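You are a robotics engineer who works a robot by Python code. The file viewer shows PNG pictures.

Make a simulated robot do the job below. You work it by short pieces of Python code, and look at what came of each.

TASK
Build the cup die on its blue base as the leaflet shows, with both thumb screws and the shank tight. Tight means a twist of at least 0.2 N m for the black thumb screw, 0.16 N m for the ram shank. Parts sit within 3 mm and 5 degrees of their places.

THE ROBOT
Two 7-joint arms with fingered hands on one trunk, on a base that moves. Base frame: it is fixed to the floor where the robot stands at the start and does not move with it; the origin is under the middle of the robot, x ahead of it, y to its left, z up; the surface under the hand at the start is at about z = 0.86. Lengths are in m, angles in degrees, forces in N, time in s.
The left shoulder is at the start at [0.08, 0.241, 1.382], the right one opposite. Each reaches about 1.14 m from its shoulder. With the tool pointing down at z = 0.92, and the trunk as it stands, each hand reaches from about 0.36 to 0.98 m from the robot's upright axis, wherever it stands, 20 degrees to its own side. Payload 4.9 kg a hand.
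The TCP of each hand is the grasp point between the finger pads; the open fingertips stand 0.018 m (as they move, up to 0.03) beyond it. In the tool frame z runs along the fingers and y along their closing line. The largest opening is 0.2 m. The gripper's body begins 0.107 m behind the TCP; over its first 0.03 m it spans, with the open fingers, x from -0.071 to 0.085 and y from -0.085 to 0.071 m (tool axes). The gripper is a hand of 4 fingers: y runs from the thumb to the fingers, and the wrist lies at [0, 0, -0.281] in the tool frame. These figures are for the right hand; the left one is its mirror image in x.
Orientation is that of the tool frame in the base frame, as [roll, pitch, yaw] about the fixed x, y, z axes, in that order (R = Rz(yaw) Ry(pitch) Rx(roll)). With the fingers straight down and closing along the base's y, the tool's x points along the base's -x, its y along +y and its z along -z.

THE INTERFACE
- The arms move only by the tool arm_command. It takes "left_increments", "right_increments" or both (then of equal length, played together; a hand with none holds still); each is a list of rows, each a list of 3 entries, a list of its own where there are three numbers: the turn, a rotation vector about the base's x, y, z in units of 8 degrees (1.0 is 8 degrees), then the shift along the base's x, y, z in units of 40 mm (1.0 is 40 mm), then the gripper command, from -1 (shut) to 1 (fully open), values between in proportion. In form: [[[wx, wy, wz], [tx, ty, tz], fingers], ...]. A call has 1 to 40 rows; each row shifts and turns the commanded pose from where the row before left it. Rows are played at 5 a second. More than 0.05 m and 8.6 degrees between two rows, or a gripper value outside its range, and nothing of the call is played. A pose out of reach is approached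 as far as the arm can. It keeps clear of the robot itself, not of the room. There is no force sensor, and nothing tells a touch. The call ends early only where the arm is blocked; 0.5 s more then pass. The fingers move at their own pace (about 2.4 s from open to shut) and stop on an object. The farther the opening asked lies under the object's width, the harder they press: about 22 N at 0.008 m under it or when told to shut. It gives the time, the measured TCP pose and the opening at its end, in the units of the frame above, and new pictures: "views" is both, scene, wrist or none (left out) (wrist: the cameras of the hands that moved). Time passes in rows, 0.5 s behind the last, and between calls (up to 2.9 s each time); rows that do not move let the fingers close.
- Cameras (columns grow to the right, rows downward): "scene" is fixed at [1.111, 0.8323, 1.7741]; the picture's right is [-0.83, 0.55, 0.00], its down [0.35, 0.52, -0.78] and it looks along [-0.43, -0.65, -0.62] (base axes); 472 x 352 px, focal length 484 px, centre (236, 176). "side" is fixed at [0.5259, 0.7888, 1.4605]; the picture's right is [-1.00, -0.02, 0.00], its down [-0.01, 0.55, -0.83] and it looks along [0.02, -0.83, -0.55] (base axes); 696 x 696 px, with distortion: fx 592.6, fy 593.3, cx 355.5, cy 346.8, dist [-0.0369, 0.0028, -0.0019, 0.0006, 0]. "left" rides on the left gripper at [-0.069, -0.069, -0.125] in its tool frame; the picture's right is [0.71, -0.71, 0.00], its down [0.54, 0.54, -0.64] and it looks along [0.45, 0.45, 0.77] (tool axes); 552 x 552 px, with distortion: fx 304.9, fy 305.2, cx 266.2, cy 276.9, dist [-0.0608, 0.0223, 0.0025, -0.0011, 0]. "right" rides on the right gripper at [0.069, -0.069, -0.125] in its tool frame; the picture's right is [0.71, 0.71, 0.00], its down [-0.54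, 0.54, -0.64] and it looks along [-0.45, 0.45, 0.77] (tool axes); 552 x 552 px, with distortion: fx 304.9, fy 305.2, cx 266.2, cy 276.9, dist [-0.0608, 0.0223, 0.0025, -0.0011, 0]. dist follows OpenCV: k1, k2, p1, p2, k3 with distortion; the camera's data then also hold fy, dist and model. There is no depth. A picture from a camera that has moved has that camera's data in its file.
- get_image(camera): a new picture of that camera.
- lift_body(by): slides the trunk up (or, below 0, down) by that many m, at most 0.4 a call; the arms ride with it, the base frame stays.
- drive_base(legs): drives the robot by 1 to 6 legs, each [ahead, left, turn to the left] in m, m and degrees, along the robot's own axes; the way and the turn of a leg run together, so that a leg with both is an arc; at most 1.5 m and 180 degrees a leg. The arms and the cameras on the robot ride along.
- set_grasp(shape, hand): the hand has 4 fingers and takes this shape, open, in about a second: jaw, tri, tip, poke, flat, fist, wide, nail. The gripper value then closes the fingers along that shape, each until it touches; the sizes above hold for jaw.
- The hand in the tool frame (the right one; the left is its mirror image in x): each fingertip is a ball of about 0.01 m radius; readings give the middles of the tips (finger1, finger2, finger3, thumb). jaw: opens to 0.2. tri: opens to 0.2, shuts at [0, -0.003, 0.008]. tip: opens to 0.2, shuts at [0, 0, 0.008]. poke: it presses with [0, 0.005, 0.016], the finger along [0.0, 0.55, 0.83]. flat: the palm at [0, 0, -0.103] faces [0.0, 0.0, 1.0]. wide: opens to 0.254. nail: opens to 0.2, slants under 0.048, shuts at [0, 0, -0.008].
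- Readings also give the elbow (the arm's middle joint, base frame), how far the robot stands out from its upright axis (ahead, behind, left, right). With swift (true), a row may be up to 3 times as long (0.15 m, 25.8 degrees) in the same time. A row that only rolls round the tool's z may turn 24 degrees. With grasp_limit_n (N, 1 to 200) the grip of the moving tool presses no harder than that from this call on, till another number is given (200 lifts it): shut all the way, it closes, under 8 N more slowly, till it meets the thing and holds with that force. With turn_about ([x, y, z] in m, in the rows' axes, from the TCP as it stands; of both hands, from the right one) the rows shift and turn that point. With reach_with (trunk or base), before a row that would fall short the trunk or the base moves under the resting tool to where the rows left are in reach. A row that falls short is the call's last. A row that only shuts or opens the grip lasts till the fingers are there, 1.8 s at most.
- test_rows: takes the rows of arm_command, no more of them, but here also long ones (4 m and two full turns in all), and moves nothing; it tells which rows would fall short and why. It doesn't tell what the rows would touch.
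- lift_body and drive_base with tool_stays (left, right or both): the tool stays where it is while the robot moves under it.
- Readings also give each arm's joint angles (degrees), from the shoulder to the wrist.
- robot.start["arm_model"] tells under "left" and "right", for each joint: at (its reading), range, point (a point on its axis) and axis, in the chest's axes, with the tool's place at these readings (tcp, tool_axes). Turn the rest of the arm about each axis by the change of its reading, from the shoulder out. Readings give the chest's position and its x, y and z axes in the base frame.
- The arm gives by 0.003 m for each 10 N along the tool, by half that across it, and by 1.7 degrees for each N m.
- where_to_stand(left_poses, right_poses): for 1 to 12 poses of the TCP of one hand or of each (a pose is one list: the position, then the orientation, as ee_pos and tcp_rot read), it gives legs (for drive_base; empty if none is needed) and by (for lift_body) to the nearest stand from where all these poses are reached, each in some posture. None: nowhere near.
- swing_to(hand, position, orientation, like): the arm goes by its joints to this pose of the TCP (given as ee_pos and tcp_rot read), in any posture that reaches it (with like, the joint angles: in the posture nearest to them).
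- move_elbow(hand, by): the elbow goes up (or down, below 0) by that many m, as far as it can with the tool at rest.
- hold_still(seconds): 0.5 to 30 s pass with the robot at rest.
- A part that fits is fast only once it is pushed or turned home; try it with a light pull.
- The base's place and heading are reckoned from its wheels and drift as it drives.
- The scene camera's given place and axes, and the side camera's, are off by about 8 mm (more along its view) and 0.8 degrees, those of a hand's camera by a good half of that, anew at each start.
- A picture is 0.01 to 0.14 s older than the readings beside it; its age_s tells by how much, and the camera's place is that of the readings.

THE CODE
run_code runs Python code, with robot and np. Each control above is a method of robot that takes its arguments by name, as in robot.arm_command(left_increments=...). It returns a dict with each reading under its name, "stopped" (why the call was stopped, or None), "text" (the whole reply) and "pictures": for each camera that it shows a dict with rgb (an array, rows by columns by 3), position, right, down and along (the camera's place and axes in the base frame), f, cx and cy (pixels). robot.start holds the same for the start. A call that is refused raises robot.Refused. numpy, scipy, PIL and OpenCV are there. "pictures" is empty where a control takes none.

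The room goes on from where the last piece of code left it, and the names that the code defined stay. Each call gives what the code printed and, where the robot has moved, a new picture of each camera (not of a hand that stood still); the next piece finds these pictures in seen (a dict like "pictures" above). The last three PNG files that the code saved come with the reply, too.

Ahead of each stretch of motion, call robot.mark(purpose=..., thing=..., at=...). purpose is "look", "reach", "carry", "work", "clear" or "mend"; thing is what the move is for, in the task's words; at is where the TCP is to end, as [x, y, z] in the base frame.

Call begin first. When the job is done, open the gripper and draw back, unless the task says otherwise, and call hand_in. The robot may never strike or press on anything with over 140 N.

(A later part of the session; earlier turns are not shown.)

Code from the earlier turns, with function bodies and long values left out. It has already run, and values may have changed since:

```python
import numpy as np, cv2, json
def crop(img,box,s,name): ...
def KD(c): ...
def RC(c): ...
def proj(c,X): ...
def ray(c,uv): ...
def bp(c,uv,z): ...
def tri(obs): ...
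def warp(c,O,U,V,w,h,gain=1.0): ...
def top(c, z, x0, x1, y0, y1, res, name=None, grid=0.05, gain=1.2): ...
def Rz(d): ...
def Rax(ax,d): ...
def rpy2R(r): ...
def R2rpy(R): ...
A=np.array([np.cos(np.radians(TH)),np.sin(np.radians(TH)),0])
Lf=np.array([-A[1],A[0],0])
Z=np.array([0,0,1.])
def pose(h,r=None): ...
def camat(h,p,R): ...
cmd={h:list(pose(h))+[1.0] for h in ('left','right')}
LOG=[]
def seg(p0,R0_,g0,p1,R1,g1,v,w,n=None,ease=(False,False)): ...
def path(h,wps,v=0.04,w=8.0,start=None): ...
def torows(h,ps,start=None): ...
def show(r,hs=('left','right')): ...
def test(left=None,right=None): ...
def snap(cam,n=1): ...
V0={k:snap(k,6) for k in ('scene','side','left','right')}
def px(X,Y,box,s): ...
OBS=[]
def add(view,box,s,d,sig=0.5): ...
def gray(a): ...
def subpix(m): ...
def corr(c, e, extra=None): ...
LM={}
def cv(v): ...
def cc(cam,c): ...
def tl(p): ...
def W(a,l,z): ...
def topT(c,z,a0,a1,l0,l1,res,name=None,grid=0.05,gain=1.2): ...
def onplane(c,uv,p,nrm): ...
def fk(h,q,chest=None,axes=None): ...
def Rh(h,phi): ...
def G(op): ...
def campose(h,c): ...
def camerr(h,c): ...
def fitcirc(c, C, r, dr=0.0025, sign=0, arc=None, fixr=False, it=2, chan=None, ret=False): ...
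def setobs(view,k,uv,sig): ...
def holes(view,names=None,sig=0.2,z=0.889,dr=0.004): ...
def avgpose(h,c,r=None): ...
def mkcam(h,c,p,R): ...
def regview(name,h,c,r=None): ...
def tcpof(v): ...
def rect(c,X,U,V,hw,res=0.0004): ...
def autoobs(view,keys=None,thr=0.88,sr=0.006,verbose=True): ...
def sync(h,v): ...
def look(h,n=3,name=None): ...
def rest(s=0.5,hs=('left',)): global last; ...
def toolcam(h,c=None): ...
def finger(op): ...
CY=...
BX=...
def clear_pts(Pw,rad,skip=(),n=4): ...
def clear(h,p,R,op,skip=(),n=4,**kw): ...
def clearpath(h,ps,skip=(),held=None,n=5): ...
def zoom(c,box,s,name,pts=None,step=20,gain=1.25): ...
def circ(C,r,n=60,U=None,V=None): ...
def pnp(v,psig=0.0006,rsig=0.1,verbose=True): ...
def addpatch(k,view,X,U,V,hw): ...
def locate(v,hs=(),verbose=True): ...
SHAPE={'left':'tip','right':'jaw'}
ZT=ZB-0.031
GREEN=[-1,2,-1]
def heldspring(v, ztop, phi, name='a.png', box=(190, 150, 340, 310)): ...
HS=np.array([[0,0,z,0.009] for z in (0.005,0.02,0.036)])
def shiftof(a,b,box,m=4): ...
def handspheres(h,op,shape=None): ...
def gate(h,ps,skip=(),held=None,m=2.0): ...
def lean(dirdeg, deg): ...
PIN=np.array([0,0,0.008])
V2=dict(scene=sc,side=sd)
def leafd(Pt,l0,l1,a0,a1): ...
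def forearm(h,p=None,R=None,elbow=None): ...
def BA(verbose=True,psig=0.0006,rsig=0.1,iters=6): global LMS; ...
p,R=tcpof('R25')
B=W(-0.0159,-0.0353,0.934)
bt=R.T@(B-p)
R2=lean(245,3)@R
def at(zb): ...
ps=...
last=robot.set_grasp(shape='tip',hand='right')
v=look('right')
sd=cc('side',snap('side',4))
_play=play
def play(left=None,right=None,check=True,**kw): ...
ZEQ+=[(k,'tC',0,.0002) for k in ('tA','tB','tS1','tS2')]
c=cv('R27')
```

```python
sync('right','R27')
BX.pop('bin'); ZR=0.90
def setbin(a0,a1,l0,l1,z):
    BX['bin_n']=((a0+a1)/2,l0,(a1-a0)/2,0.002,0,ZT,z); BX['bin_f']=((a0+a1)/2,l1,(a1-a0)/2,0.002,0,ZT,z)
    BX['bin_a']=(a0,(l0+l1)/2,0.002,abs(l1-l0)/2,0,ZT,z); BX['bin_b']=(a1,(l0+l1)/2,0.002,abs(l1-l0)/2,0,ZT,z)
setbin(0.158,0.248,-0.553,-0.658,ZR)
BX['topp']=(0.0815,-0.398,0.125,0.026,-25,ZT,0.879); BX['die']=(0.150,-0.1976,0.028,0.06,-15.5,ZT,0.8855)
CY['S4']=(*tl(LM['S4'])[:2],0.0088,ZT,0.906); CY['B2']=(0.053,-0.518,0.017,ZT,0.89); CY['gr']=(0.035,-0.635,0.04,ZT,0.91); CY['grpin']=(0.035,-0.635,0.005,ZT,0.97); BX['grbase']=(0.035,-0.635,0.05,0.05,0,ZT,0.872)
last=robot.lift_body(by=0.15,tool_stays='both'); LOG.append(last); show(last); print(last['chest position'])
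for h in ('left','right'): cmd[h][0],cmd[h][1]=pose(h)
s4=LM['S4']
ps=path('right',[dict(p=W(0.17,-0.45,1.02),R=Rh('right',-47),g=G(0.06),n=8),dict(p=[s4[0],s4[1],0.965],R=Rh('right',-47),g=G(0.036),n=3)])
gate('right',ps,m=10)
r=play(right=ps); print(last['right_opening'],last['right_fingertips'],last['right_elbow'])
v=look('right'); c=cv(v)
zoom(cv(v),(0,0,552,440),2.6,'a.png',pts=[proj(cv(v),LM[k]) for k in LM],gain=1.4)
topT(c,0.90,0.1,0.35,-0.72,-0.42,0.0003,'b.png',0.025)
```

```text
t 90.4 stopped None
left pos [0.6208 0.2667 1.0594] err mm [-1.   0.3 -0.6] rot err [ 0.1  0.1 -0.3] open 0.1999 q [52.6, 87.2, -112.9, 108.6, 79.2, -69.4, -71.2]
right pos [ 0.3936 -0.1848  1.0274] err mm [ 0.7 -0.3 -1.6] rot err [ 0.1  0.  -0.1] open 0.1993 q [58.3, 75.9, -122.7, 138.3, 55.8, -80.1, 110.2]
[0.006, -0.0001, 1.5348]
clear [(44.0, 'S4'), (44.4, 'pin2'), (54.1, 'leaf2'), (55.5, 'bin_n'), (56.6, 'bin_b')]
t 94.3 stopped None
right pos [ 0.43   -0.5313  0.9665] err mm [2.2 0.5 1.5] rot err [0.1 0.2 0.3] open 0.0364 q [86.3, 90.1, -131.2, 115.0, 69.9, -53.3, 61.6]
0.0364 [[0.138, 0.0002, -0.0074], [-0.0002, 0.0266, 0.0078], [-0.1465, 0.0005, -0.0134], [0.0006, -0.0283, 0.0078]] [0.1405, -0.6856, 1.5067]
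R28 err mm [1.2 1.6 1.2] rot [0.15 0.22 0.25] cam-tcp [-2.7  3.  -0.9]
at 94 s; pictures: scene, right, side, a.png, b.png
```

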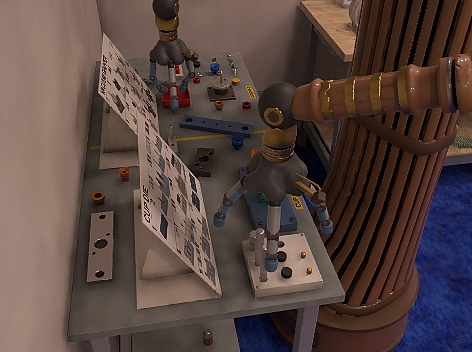

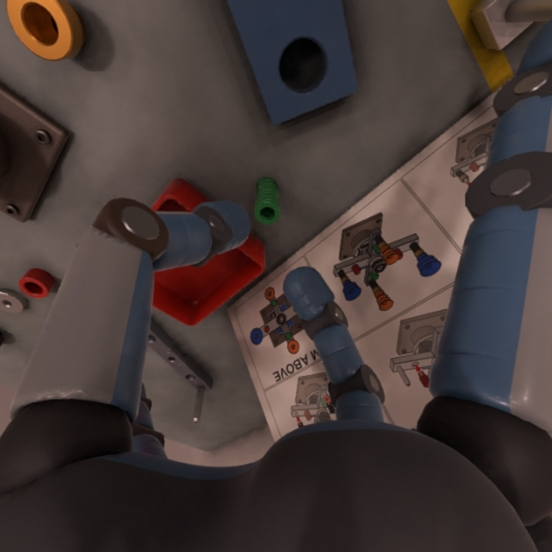

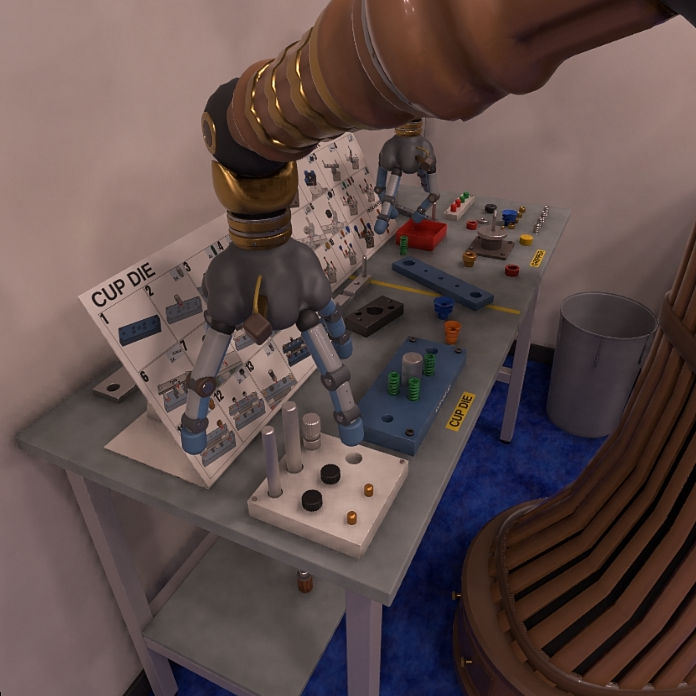

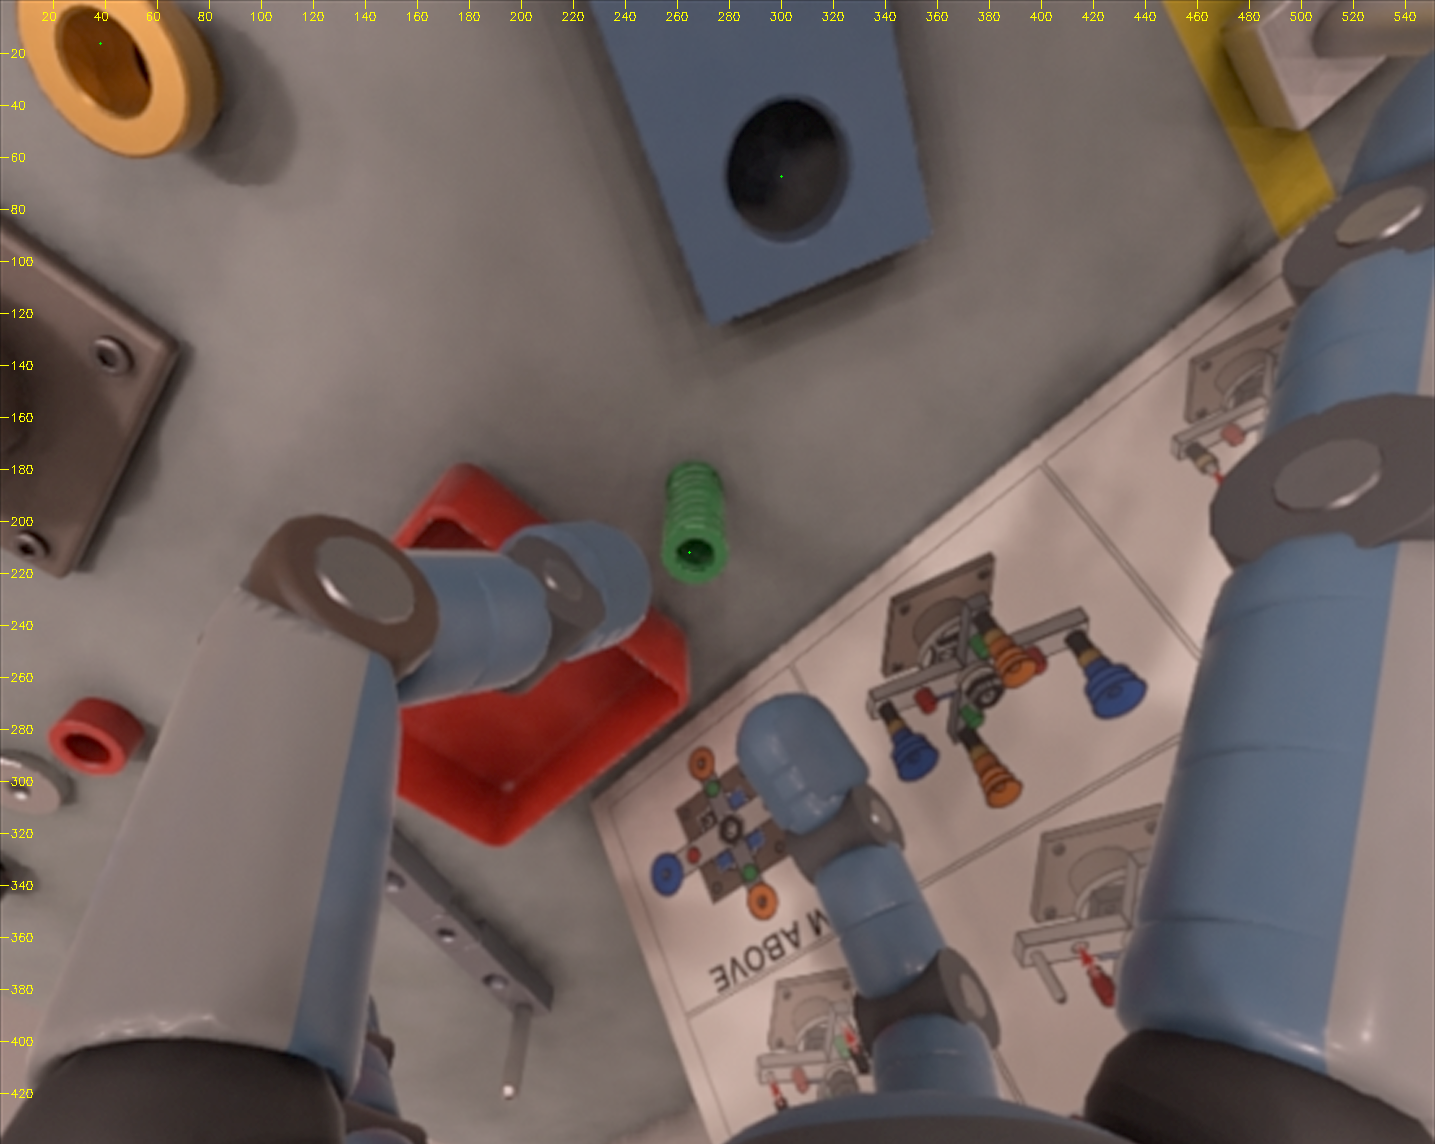

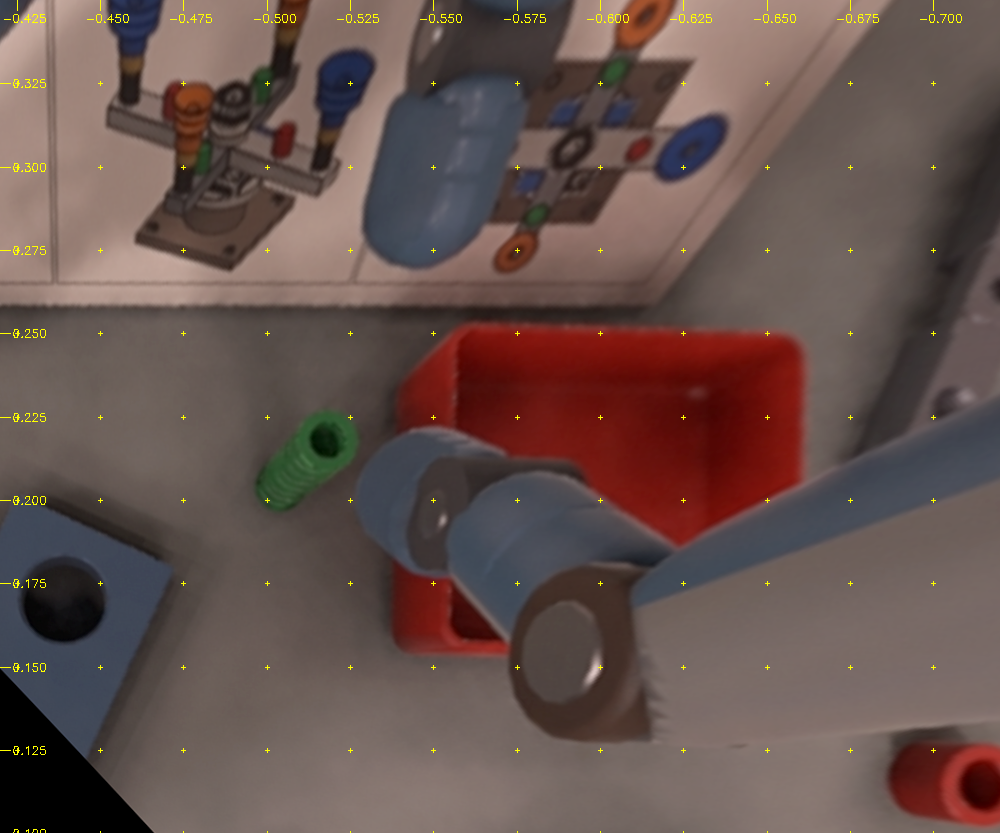

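```python
c=cv('R28')
Ct,r_,e=fitcirc(c,LM['tB'],0.014,0.003,sign=1,it=3); setobs('R28','tB',proj(c,Ct),0.4); print('tB',2*r_)
Cs,r_,e=fitcirc(c,LM['S4'],0.0088,0.003,chan=GREEN,sign=-1,arc=(-135,40),fixr=True,it=3); setobs('R28','S4',proj(c,Cs),0.3)
Cb,r_,e=fitcirc(c,W(0.053,-0.518,0.888),0.0085,0.003,it=3); setobs('R28','B2',proj(c,Cb),0.5); print('B2 bore',2*r_,e)
add('R28',(0,0),2.6,dict(C2=(88,747),binf=(497,845),binn=(686,700)),sig=0.5)
add('R27',(0,0),2.6,dict(binf=(446,1079),binn=(539,1027)),sig=0.7)
add('scene',(150,50),10,dict(B2=(689,526),C1=(968,533),pad=(860,298),tA=(947,782),tB=(390,699),tC=(668,742)),sig=0.4)
BA()
for k in ('S4','tB','B2','C1','C2','pad','binf','binn'): print(k,tl(LM[k]),np.round(LMS[k]*1000,1))
zr=(LM['binf'][2]+LM['binn'][2])/2
setbin(0.161,tl(LM['binn'])[0]-0.001,tl(LM['binn'])[1]-0.001,tl(LM['binf'])[1]+0.002,zr)
CY['S4']=(*tl(LM['S4'])[:2],0.0088,ZT,0.906)
for phi in (-40,-47,-54):
  for ln in (0,3,6):
    R=lean(90,ln)@Rh('right',phi); p=np.array([*LM['S4'][:2],0.8975])-R@PIN
    print(phi,ln,clear('right',p,R,0.036,['S4'],2),clear('right',p,R,0.015,['S4'],3))
```

```text
tB 0.02845410224971593
B2 bore 0.018123676814565472 3.871974578310684e-05
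scene [-0.1 -4.   9.9] [0.13 1.02 0.3 ] sd [2.  2.  1.7] [0.08 0.09 0.08]
side [ 3.8  1.2 -7.8] [0.28 0.08 0.3 ] sd [1.1 1.5 1.2] [0.07 0.07 0.07]
left [ 1.2  1.8 -0.2] [-0.22  0.12  0.11] sd [0.3 0.9 1. ] [0.06 0.06 0.05]
right [-1.2 -0.4 -8.1] [-0.53  0.16  0.15] sd [0.5 0.9 1. ] [0.09 0.08 0.07]
L5 rms 0.17 VE [-0.5 -0.1 -0.5] [ 0.03  0.07 -0.03] [('hfl', [0.2, 0.5])]
L14 rms 0.35 VE [ 0.5 -0.3  0.2] [ 0.01 -0.1  -0.07] [('hfr', [-0.2, -1.1])]
R26 rms 0.05 VE [ 0.  -0.1  0.1] [-0.01 -0.02  0.02] []
R27 rms 0.24 VE [-0.1 -0.3  0.2] [-0.07  0.03  0.08] []
R28 rms 0.11 VE [-0.4 -0.  -0.6] [ 0.01  0.01 -0.04] []
S4 [ 0.2151 -0.5162  0.9052] [0.6 0.8 1.5]
tB [ 0.1725 -0.4392  0.8797] [0.5 0.7 1.5]
B2 [ 0.0539 -0.5217  0.8899] [0.7 0.8 1.6]
C1 [-0.0474 -0.5178  0.8802] [1.9 4.7 2.9]
C2 [ 0.1109 -0.7438  0.8776] [1.6 2.9 2.4]
pad [-0.0405 -0.7029  0.8819] [2.4 5.7 3.2]
binf [ 0.2484 -0.662   0.896 ] [0.9 4.5 3.6]
binn [ 0.2563 -0.564   0.8894] [1.  2.3 2.8]
-40 0 [(8.8, 'bin_f'), (20.2, 'bin_b')] [(6.4, 'bin_f'), (16.9, 'bin_b'), (18.8, 'topp')]
-40 3 [(16.3, 'bin_f'), (23.7, 'leaf2')] [(11.9, 'bin_f'), (15.1, 'topp'), (18.9, 'bin_b')]
-40 6 [(23.5, 'leaf2'), (23.8, 'bin_f')] [(12.1, 'topp'), (15.0, 'table'), (18.1, 'bin_f')]
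-47 0 [(8.8, 'bin_f'), (22.3, 'pin2')] [(6.1, 'bin_f'), (22.3, 'pin2'), (23.7, 'topp')]
-47 3 [(16.4, 'bin_f'), (21.7, 'pin2')] [(11.7, 'bin_f'), (20.6, 'topp'), (21.0, 'table')]
-47 6 [(21.4, 'pin2'), (23.7, 'leaf2')] [(15.0, 'table'), (17.9, 'bin_f'), (18.1, 'topp')]
-54 0 [(8.8, 'bin_f'), (19.0, 'pin2')] [(7.2, 'bin_f'), (19.0, 'pin2'), (22.4, 'bin_a')]
-54 3 [(16.3, 'bin_f'), (18.3, 'pin2')] [(12.5, 'bin_f'), (18.3, 'pin2'), (21.1, 'table')]
-54 6 [(17.9, 'pin2'), (23.7, 'bin_f')] [(15.1, 'table'), (17.9, 'pin2'), (18.5, 'bin_f')]
at 94 s; pictures: none, as the robot has not moved
```

```python
sync('right','R28')
Rg=lean(90,2)@Rh('right',-47); pg=np.array([*LM['S4'][:2],0.897])-Rg@PIN
ps=path('right',[dict(p=pg+0.025*Z,R=Rg,v=0.02),dict(p=pg,v=0.014)])
gate('right',ps,['S4'],m=5)
ps+=[(ps[-1][0],Rg,-1.0)]*2
r=play(right=ps,grasp_limit_n=9); print(last['right_opening'],last['right_fingertips'])
v=look('right'); c=cv(v)
Ct,r_,e=fitcirc(c,LM['tB'],0.0142,0.003,sign=1,it=3); setobs(v,'tB',proj(c,Ct),0.4); pnp(v)
p,R=tcpof(v); ZS=(R.T@(LM['S4']-p))[2]
T,B=heldspring(v,ZS,-47)
```

```text
clear [(13.3, 'bin_f'), (21.9, 'pin2'), (23.5, 'leaf2'), (26.0, 'table'), (34.2, 'topp')]
t 98.2 stopped None
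right pos [ 0.4286 -0.5327  0.9055] err mm [-0.1 -1.4  0.5] rot err [-0.3 -0.3 -0.1] open 0.0124 q [86.2, 81.6, -132.5, 109.3, 61.9, -55.8, 62.6]
0.0124 [[0.1297, -0.0005, -0.0001], [0.0002, 0.0135, 0.0078], [-0.1249, -0.0003, 0.0033], [0.0001, -0.017, 0.0079]]
R29 err mm [-0.5 -0.4 -0.1] rot [-0.27 -0.34 -0.06] cam-tcp [-1.   2.6 -1.4]
R29 n 1 rms 0.07 VE [ 0.2  0.5 -0. ] [ 0.04 -0.01  0.01] tcp [ 0.2148 -0.5159  0.9049] vs cmd [-0.3  0.  -0.1]
top [ 0.2143 -0.5163  0.9052] 0.15 bottom [ 0.2153 -0.517   0.8597] 0.11 in tool mm [-0.5 -0.4 -0.3] [ 0.5  0.2 45.2]
at 98 s; pictures: scene, right, side, a.png
```

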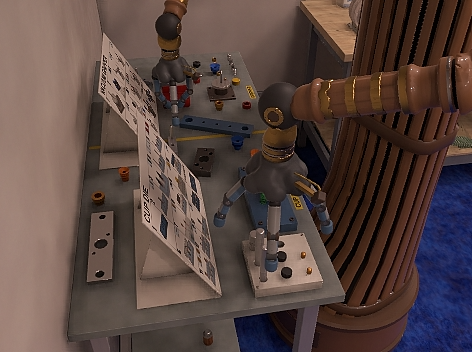

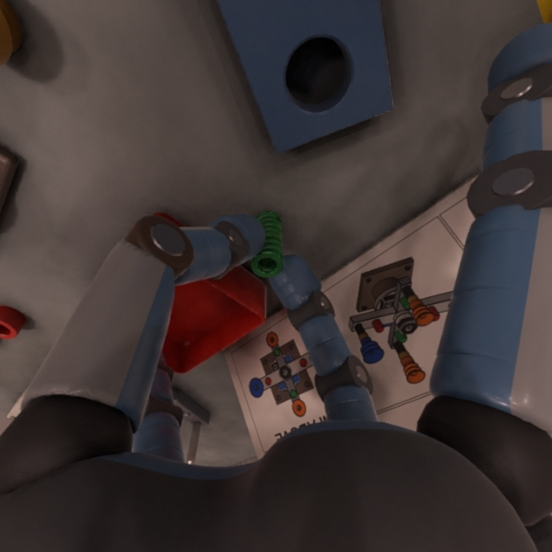

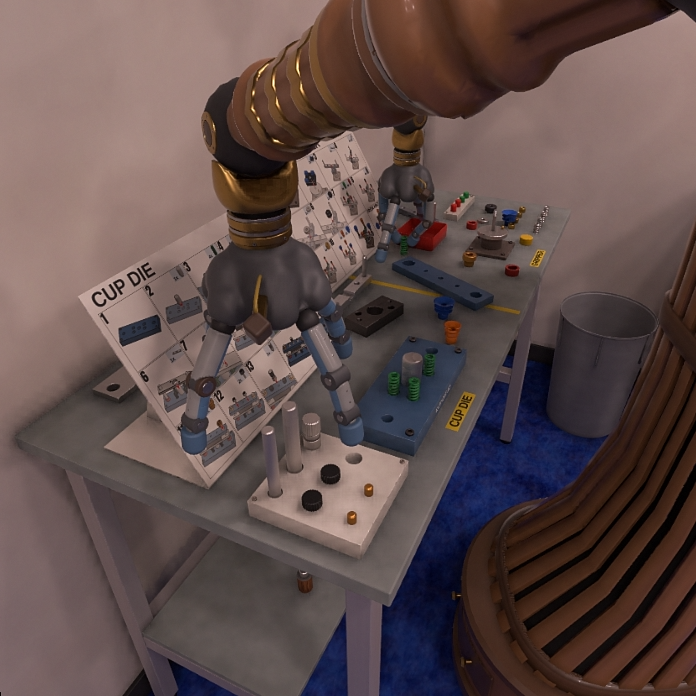

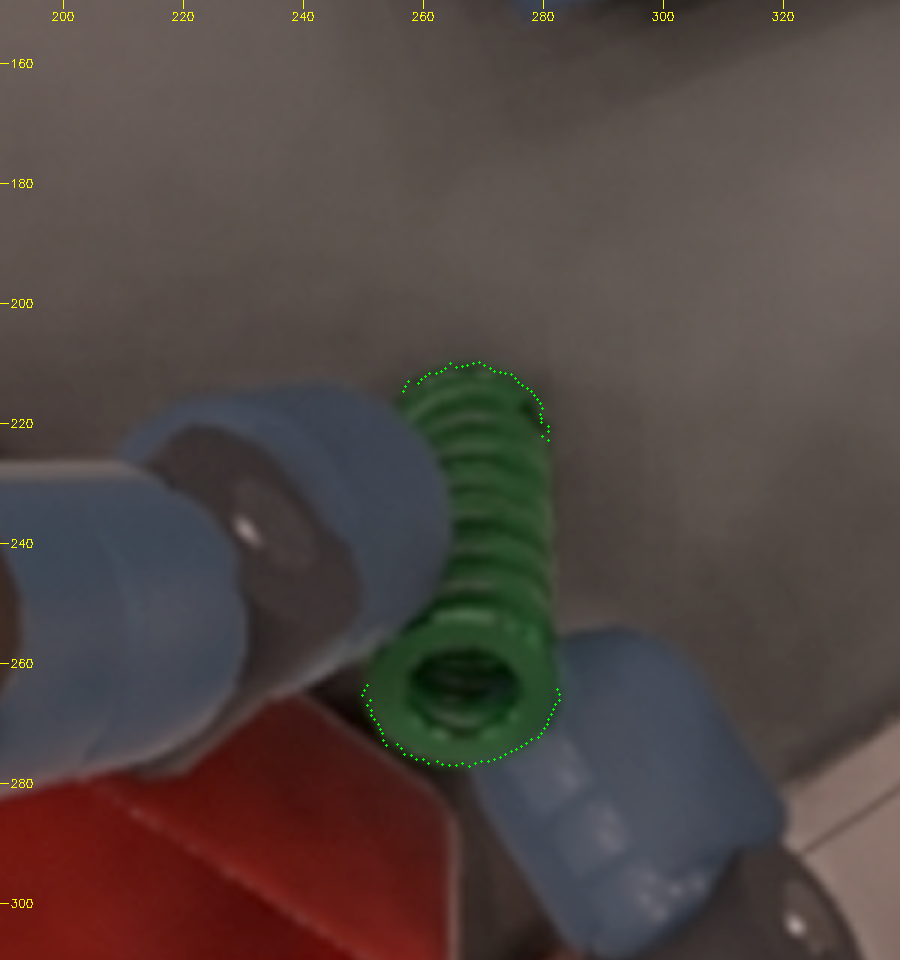

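```python
h_=LM['hbr']; del CY['S4']
Rp=Rh('right',8); pt=np.array([h_[0],h_[1],0.954])
robot.mark(purpose='carry',thing='spring',at=[pt[0],pt[1],0.923])
ps=path('right',[dict(d=0.04*Z,v=0.02),dict(p=W(0.195,-0.47,0.985),R=Rh('right',-42)),dict(p=W(0.06,-0.13,0.985),R=Rh('right',2),v=0.048),dict(p=W(0.022,-0.05,0.972),R=Rp),dict(p=pt,R=Rp,v=0.02)])
gate('right',ps,['table'],held=HS,m=4)
r=play(right=ps); print(last['right_opening'],last['right_fingertips'])
v=look('right'); locate(v,['hR','hL'])
T,B=heldspring(v,ZS,8)
print('pocket',tl(h_))
c=cv(v); C,r_,e=fitcirc(c,W(-0.0172,-0.037,0.923),0.0088,0.003,chan=GREEN,sign=-1,arc=(-80,100),fixr=True); print('third spring',tl(C),e)
```

```text
clear [(10.2, 'punch'), (12.6, 'bin_f'), (15.3, 'sp_fr'), (16.7, 'base'), (21.9, 'pin2')]
t 103.2 stopped None
right pos [ 0.4455 -0.0156  0.955 ] err mm [-0.4 -2.6  1. ] rot err [-0.1 -0.4 -0.2] open 0.0117 q [29.6, 69.1, -118.9, 117.6, 56.7, -76.5, 69.3]
0.0117 [[0.1144, 0.0005, 0.0065], [0.0004, 0.0142, 0.0088], [-0.1262, 0.0009, 0.0021], [0.0001, -0.017, 0.0079]]
R30 err mm [-1.1 -1.7  0.9] rot [-0.11 -0.4  -0.16] cam-tcp [-1.8  2.5 -0.3]
R30 n 5 rms 0.48 VE [-0.6  0.5  0.4] [ 0.03 -0.05  0.06] tcp [ 0.0148 -0.0387  0.9554] vs cmd [-1.  -1.6  1.4]
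top [ 0.0124 -0.0391  0.9557] 0.15 bottom [ 0.0137 -0.0386  0.9102] 0.18 in tool mm [ 1.7 -1.8 -0.4] [ 1.2 -0.8 45.1]
pocket [ 0.0158 -0.0372  0.8912]
third spring [-0.0173 -0.0367  0.923 ] 0.0001173602877605155
at 103 s; pictures: scene, right, side, a.png
```

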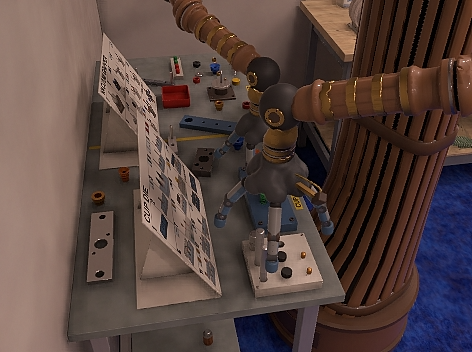

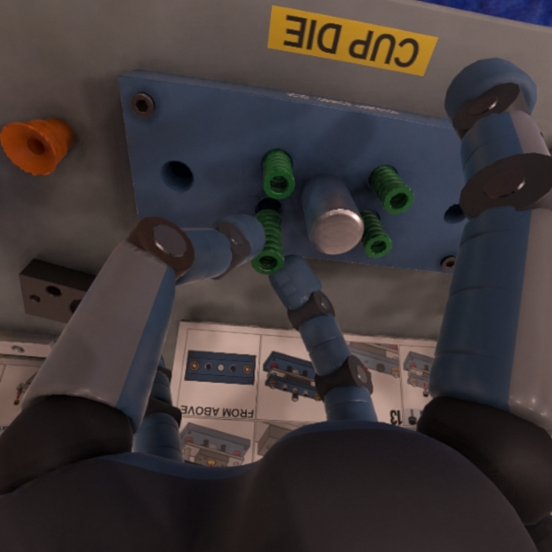

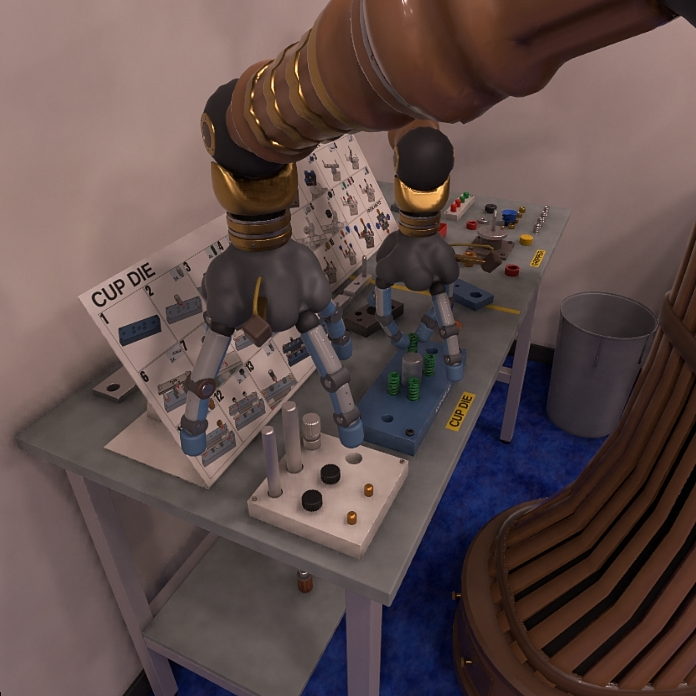

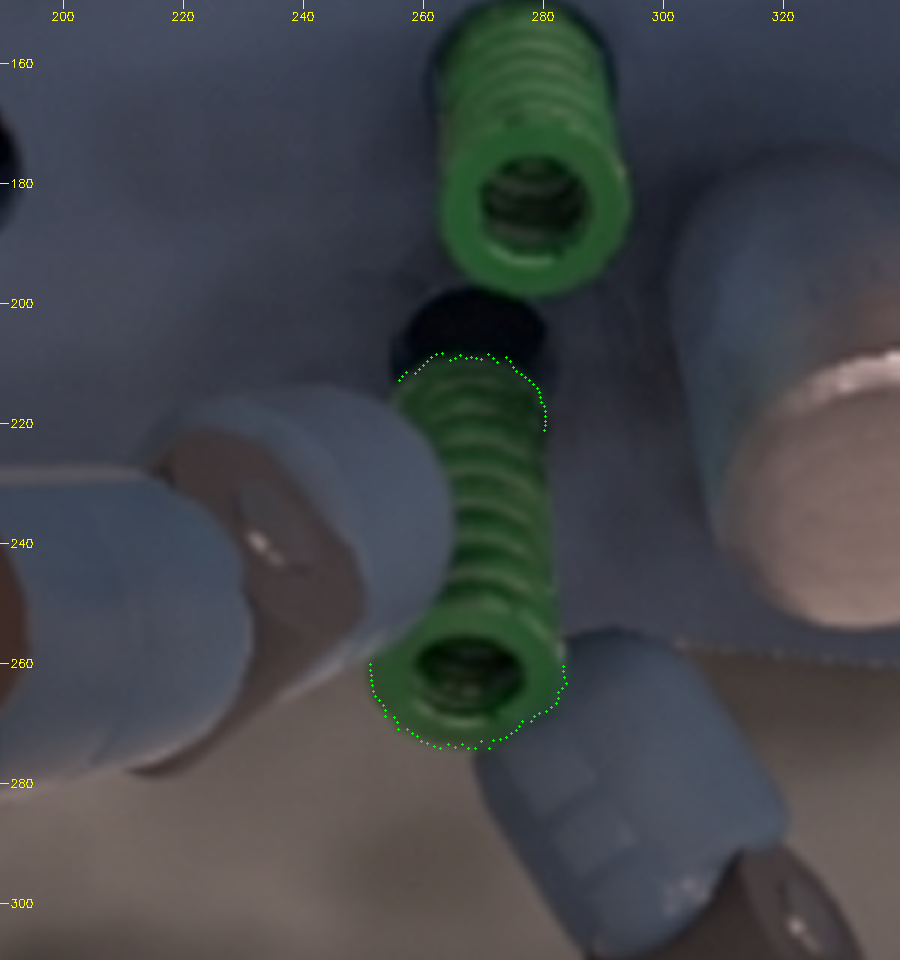

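```python
OBS[:]=[o for o in OBS if not(o[0]==v and o[1]=='hL')]; pnp(v)
ZS+=0.0024
T,B=heldspring(v,ZS,8,None)
sd=cc('side',snap('side',3))
Ts,_,e,pp=fitcirc(sd,T,0.0088,0.003,chan=GREEN,sign=-1,arc=(160,380),fixr=True,it=3,ret=True); print('side top',tl(Ts),e)
zoom(sd,(390,320,440,380),14,'b.png',step=10,gain=1.5,pts=list(proj(sd,circ(T,0.0088,24)))+list(proj(sd,circ(B,0.0088,24))))
sync('right',v); p,R=tcpof(v)
p0=p+(LM['hbr']-B)*[1,1,0]; zs=p[2]-(B[2]-(LM['hbr'][2]-0.014))
ps=path('right',[dict(p=[*p0[:2],zs+0.02],v=0.007),dict(p=[*p0[:2],zs+0.0005],v=0.007)])
gate('right',ps,m=2)
assert np.linalg.norm((LM['hbr']-B)[:2])<0.004
r=play(right=ps); print(last['right_opening'],last['right_fingertips'])
v=look('right'); locate(v,['hR'])
T,B=heldspring(v,ZS,8)
```

```text
R30 n 4 rms 0.58 VE [-0.6  0.5  0.5] [ 0.04 -0.04  0.01] tcp [ 0.0148 -0.0388  0.9554] vs cmd [-1.  -1.7  1.4]
top [ 0.0145 -0.039   0.9533] 0.15 bottom [ 0.015  -0.0384  0.9078] 0.18 in tool mm [ 0.2 -0.3  2. ] [ 0.4  0.2 47.5]
side top [ 0.0144 -0.0376  0.9533] 0.00034291342606874813
clear [(6.8, 'sp_fr'), (8.4, 'punch'), (14.3, 'base'), (33.6, 'sp_bl'), (36.3, 'die')]
t 105.1 stopped None
right pos [ 0.4475 -0.0137  0.9241] err mm [ 2.  -0.4 -1.1] rot err [-0.1  0.1 -0. ] open 0.0117 q [29.0, 67.3, -120.9, 114.3, 54.8, -74.3, 68.4]
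0.0117 [[0.1144, 0.0005, 0.0065], [0.0004, 0.0142, 0.0088], [-0.1262, 0.0009, 0.0021], [0.0001, -0.017, 0.0079]]
R31 err mm [ 0.9 -0.1 -0.9] rot [-0.06  0.09 -0.03] cam-tcp [-2.8  0.9  0.7]
R31 n 3 rms 1.11 VE [-0.6  0.   0.8] [-0.03 -0.11  0.03] tcp [ 0.0161 -0.0375  0.9253] vs cmd [0.5 0.1 0.1]
top [ 0.0161 -0.0377  0.9233] 0.17 bottom [ 0.0167 -0.0385  0.8778] 0.19 in tool mm [-0.1 -0.2  2. ] [-0.8 -0.7 47.5]
at 105 s; pictures: scene, right, side, b.png, a.png
```

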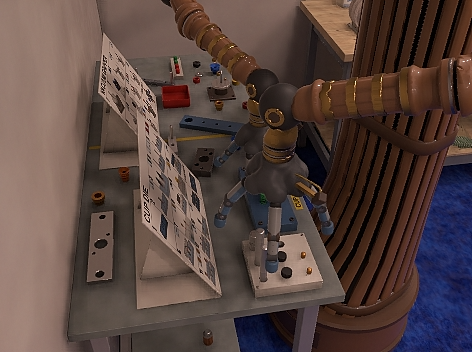

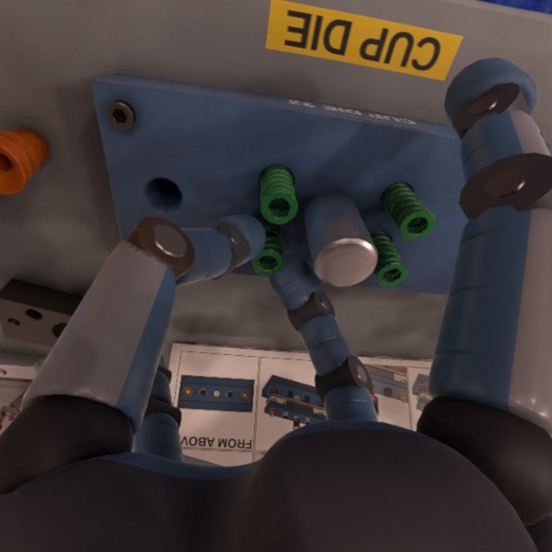

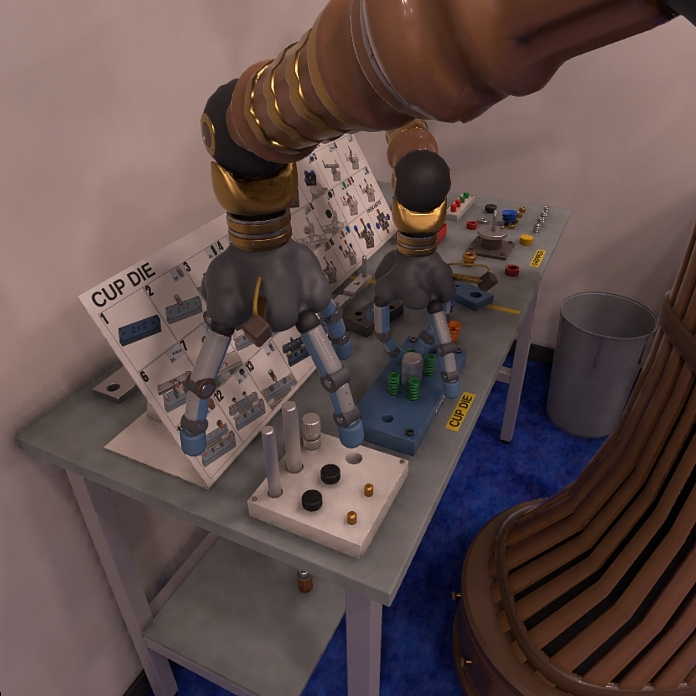

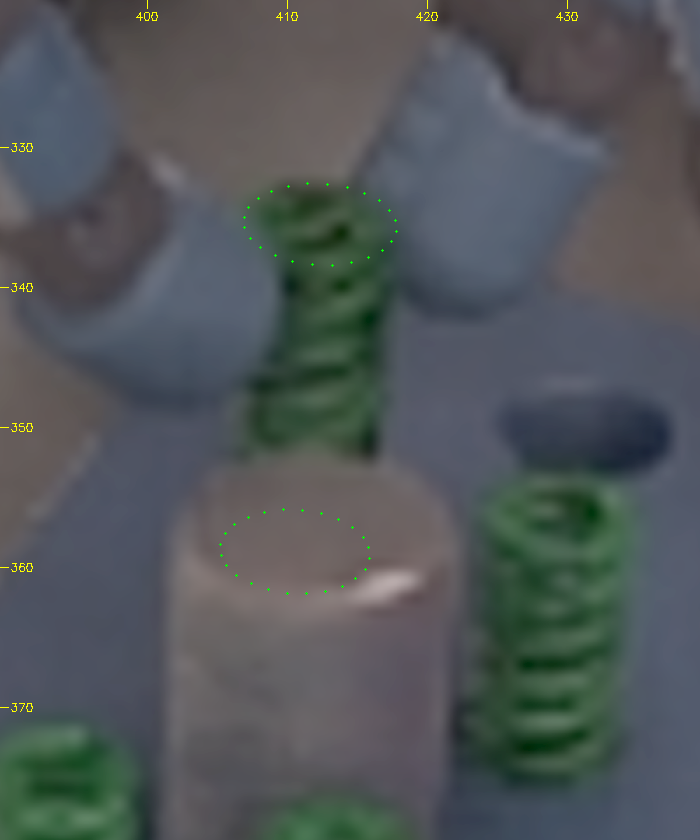

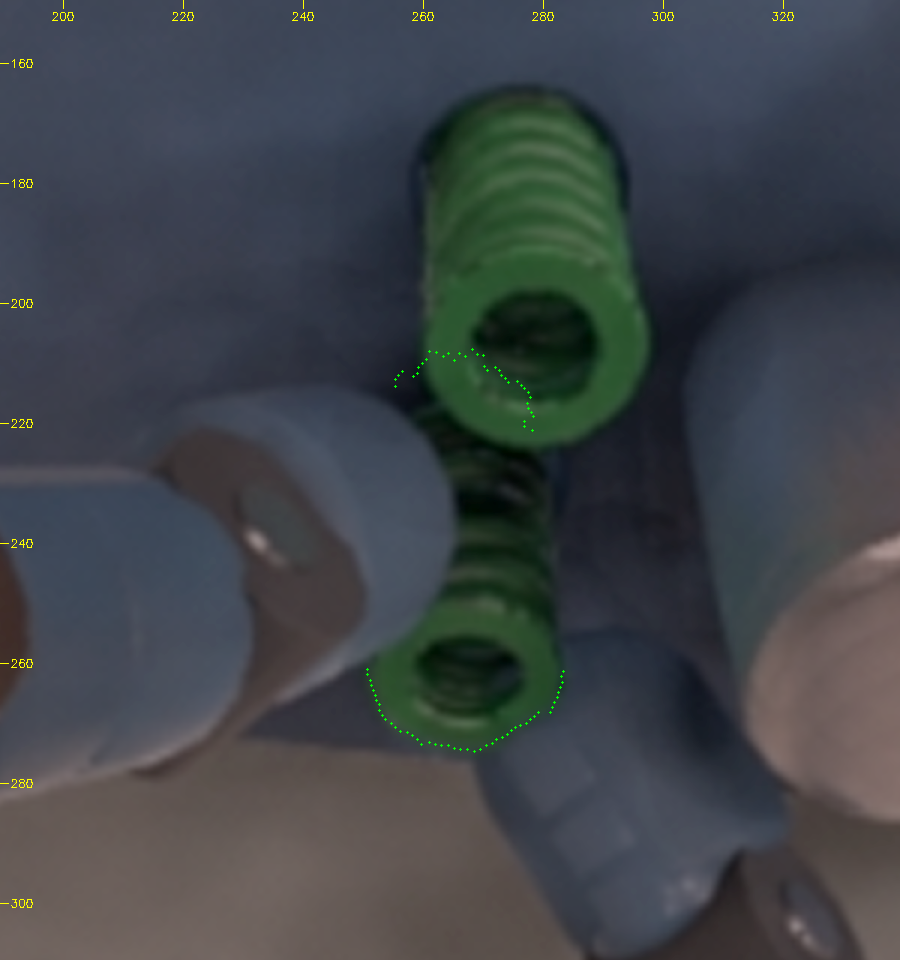

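```python
OBS[:]=[o for o in OBS if not(o[0] in('R30','R31') and o[1] in('hR','hL'))]
CY['sp_br']=(*tl(LM['hbr'])[:2],0.0088,ZT,0.923)
CY['C1']=(*tl(LM['C1'])[:2],0.017,ZT,0.88); CY['C2']=(*tl(LM['C2'])[:2],0.015,ZT,0.88); CY['pad']=(*tl(LM['pad'])[:2],0.016,ZT,0.882); CY['B2']=(*tl(LM['B2'])[:2],0.017,ZT,0.89)
robot.mark(purpose='clear',thing='spring',at=(cmd['right'][0]+0.05*Z).tolist())
ps=path('right',[dict(d=-0.001*Z,n=1,ease=False),dict(hold=1,g=G(0.032)),dict(hold=1),dict(d=0.045*Z,v=0.02,ease=False)])
gate('right',ps,['sp_br'],m=2)
play(right=ps,quiet=True)
tk=LM['thick']
robot.mark(purpose='reach',thing='thick guide pillar',at=[tk[0],tk[1],0.955])
pr=path('right',[dict(p=W(0.03,-0.10,1.01),R=Rh('right',0),g=G(0.06),ease=False),dict(p=W(0.04,-0.33,1.01),R=Rh('right',-35),g=G(0.15),v=0.045),dict(p=W(0.01,-0.47,1.0),R=Rh('right',-60),g=G(0.19),v=0.045)])
pl=path('left',[dict(p=[tk[0],tk[1],1.04],R=Rh('left',0),g=G(0.04),n=11)])
gate('right',pr,m=10); gate('left',pl,m=10)
r=play(left=pl,right=pr)
last=robot.set_grasp(shape='jaw',hand='right'); LOG.append(last); cmd['right'][2]=1.0; SHAPE['right']='jaw'
print(last['left_opening'],last['left_fingertips'])
v=look('left'); locate(v); vr=look('right')
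zoom(cv(v),(100,0,440,340),3.5,'a.png',pts=[proj(cv(v),LM[k]) for k in LM],gain=1.2)
zoom(cv(vr),(0,0,552,440),2.6,'b.png',pts=[proj(cv(vr),LM[k]) for k in LM],gain=1.4)
```

```text
clear [(6.8, 'sp_fr'), (8.4, 'punch'), (13.2, 'base'), (29.5, 'sp_bl'), (35.5, 'die')]
clear [(37.2, 'punch'), (41.2, 'sp_br'), (49.0, 'sp_fr'), (59.0, 'grpin'), (66.0, 'sp_bl')]
clear [(31.0, 'thick'), (34.1, 'thin'), (73.8, 'strut1b'), (88.8, 'leaf1'), (89.1, 'shank')]
t 111.5 stopped None
left pos [0.6153 0.2176 1.0402] err mm [ 0.2 -1.5  0.2] rot err [ 0.2 -0.2 -0.2] open 0.04 q [49.6, 80.1, -110.1, 108.1, 73.3, -74.4, -7.0]
right pos [ 0.2622 -0.4031  0.9999] err mm [ 1.1  1.3 -0.1] rot err [0.4 0.  0.4] open 0.1876 q [100.3, 87.1, -140.3, 143.2, 44.9, -64.8, 93.7]
0.04 [[-0.0292, 0.0003, 0.0087], [0.0004, 0.0293, 0.009], [0.0296, 0.0001, 0.0084], [0.0005, -0.0304, 0.0082]]
L32 err mm [ 0.1 -1.5  0.2] rot [ 0.19 -0.27 -0.19] cam-tcp [-0.2  0.   0. ]
L32 n 1 rms 0.11 VE [0.4 0.7 0.2] [ 0.05 -0.06  0.1 ] tcp [0.0744 0.244  1.0404] vs cmd [ 0.9 -0.2  0.4]
R33 err mm [ 0.6  1.2 -0.3] rot [0.47 0.04 0.37] cam-tcp [-1.6 -0.4 -0.3]
at 112 s; pictures: scene, right, left, side, a.png, b.png
```

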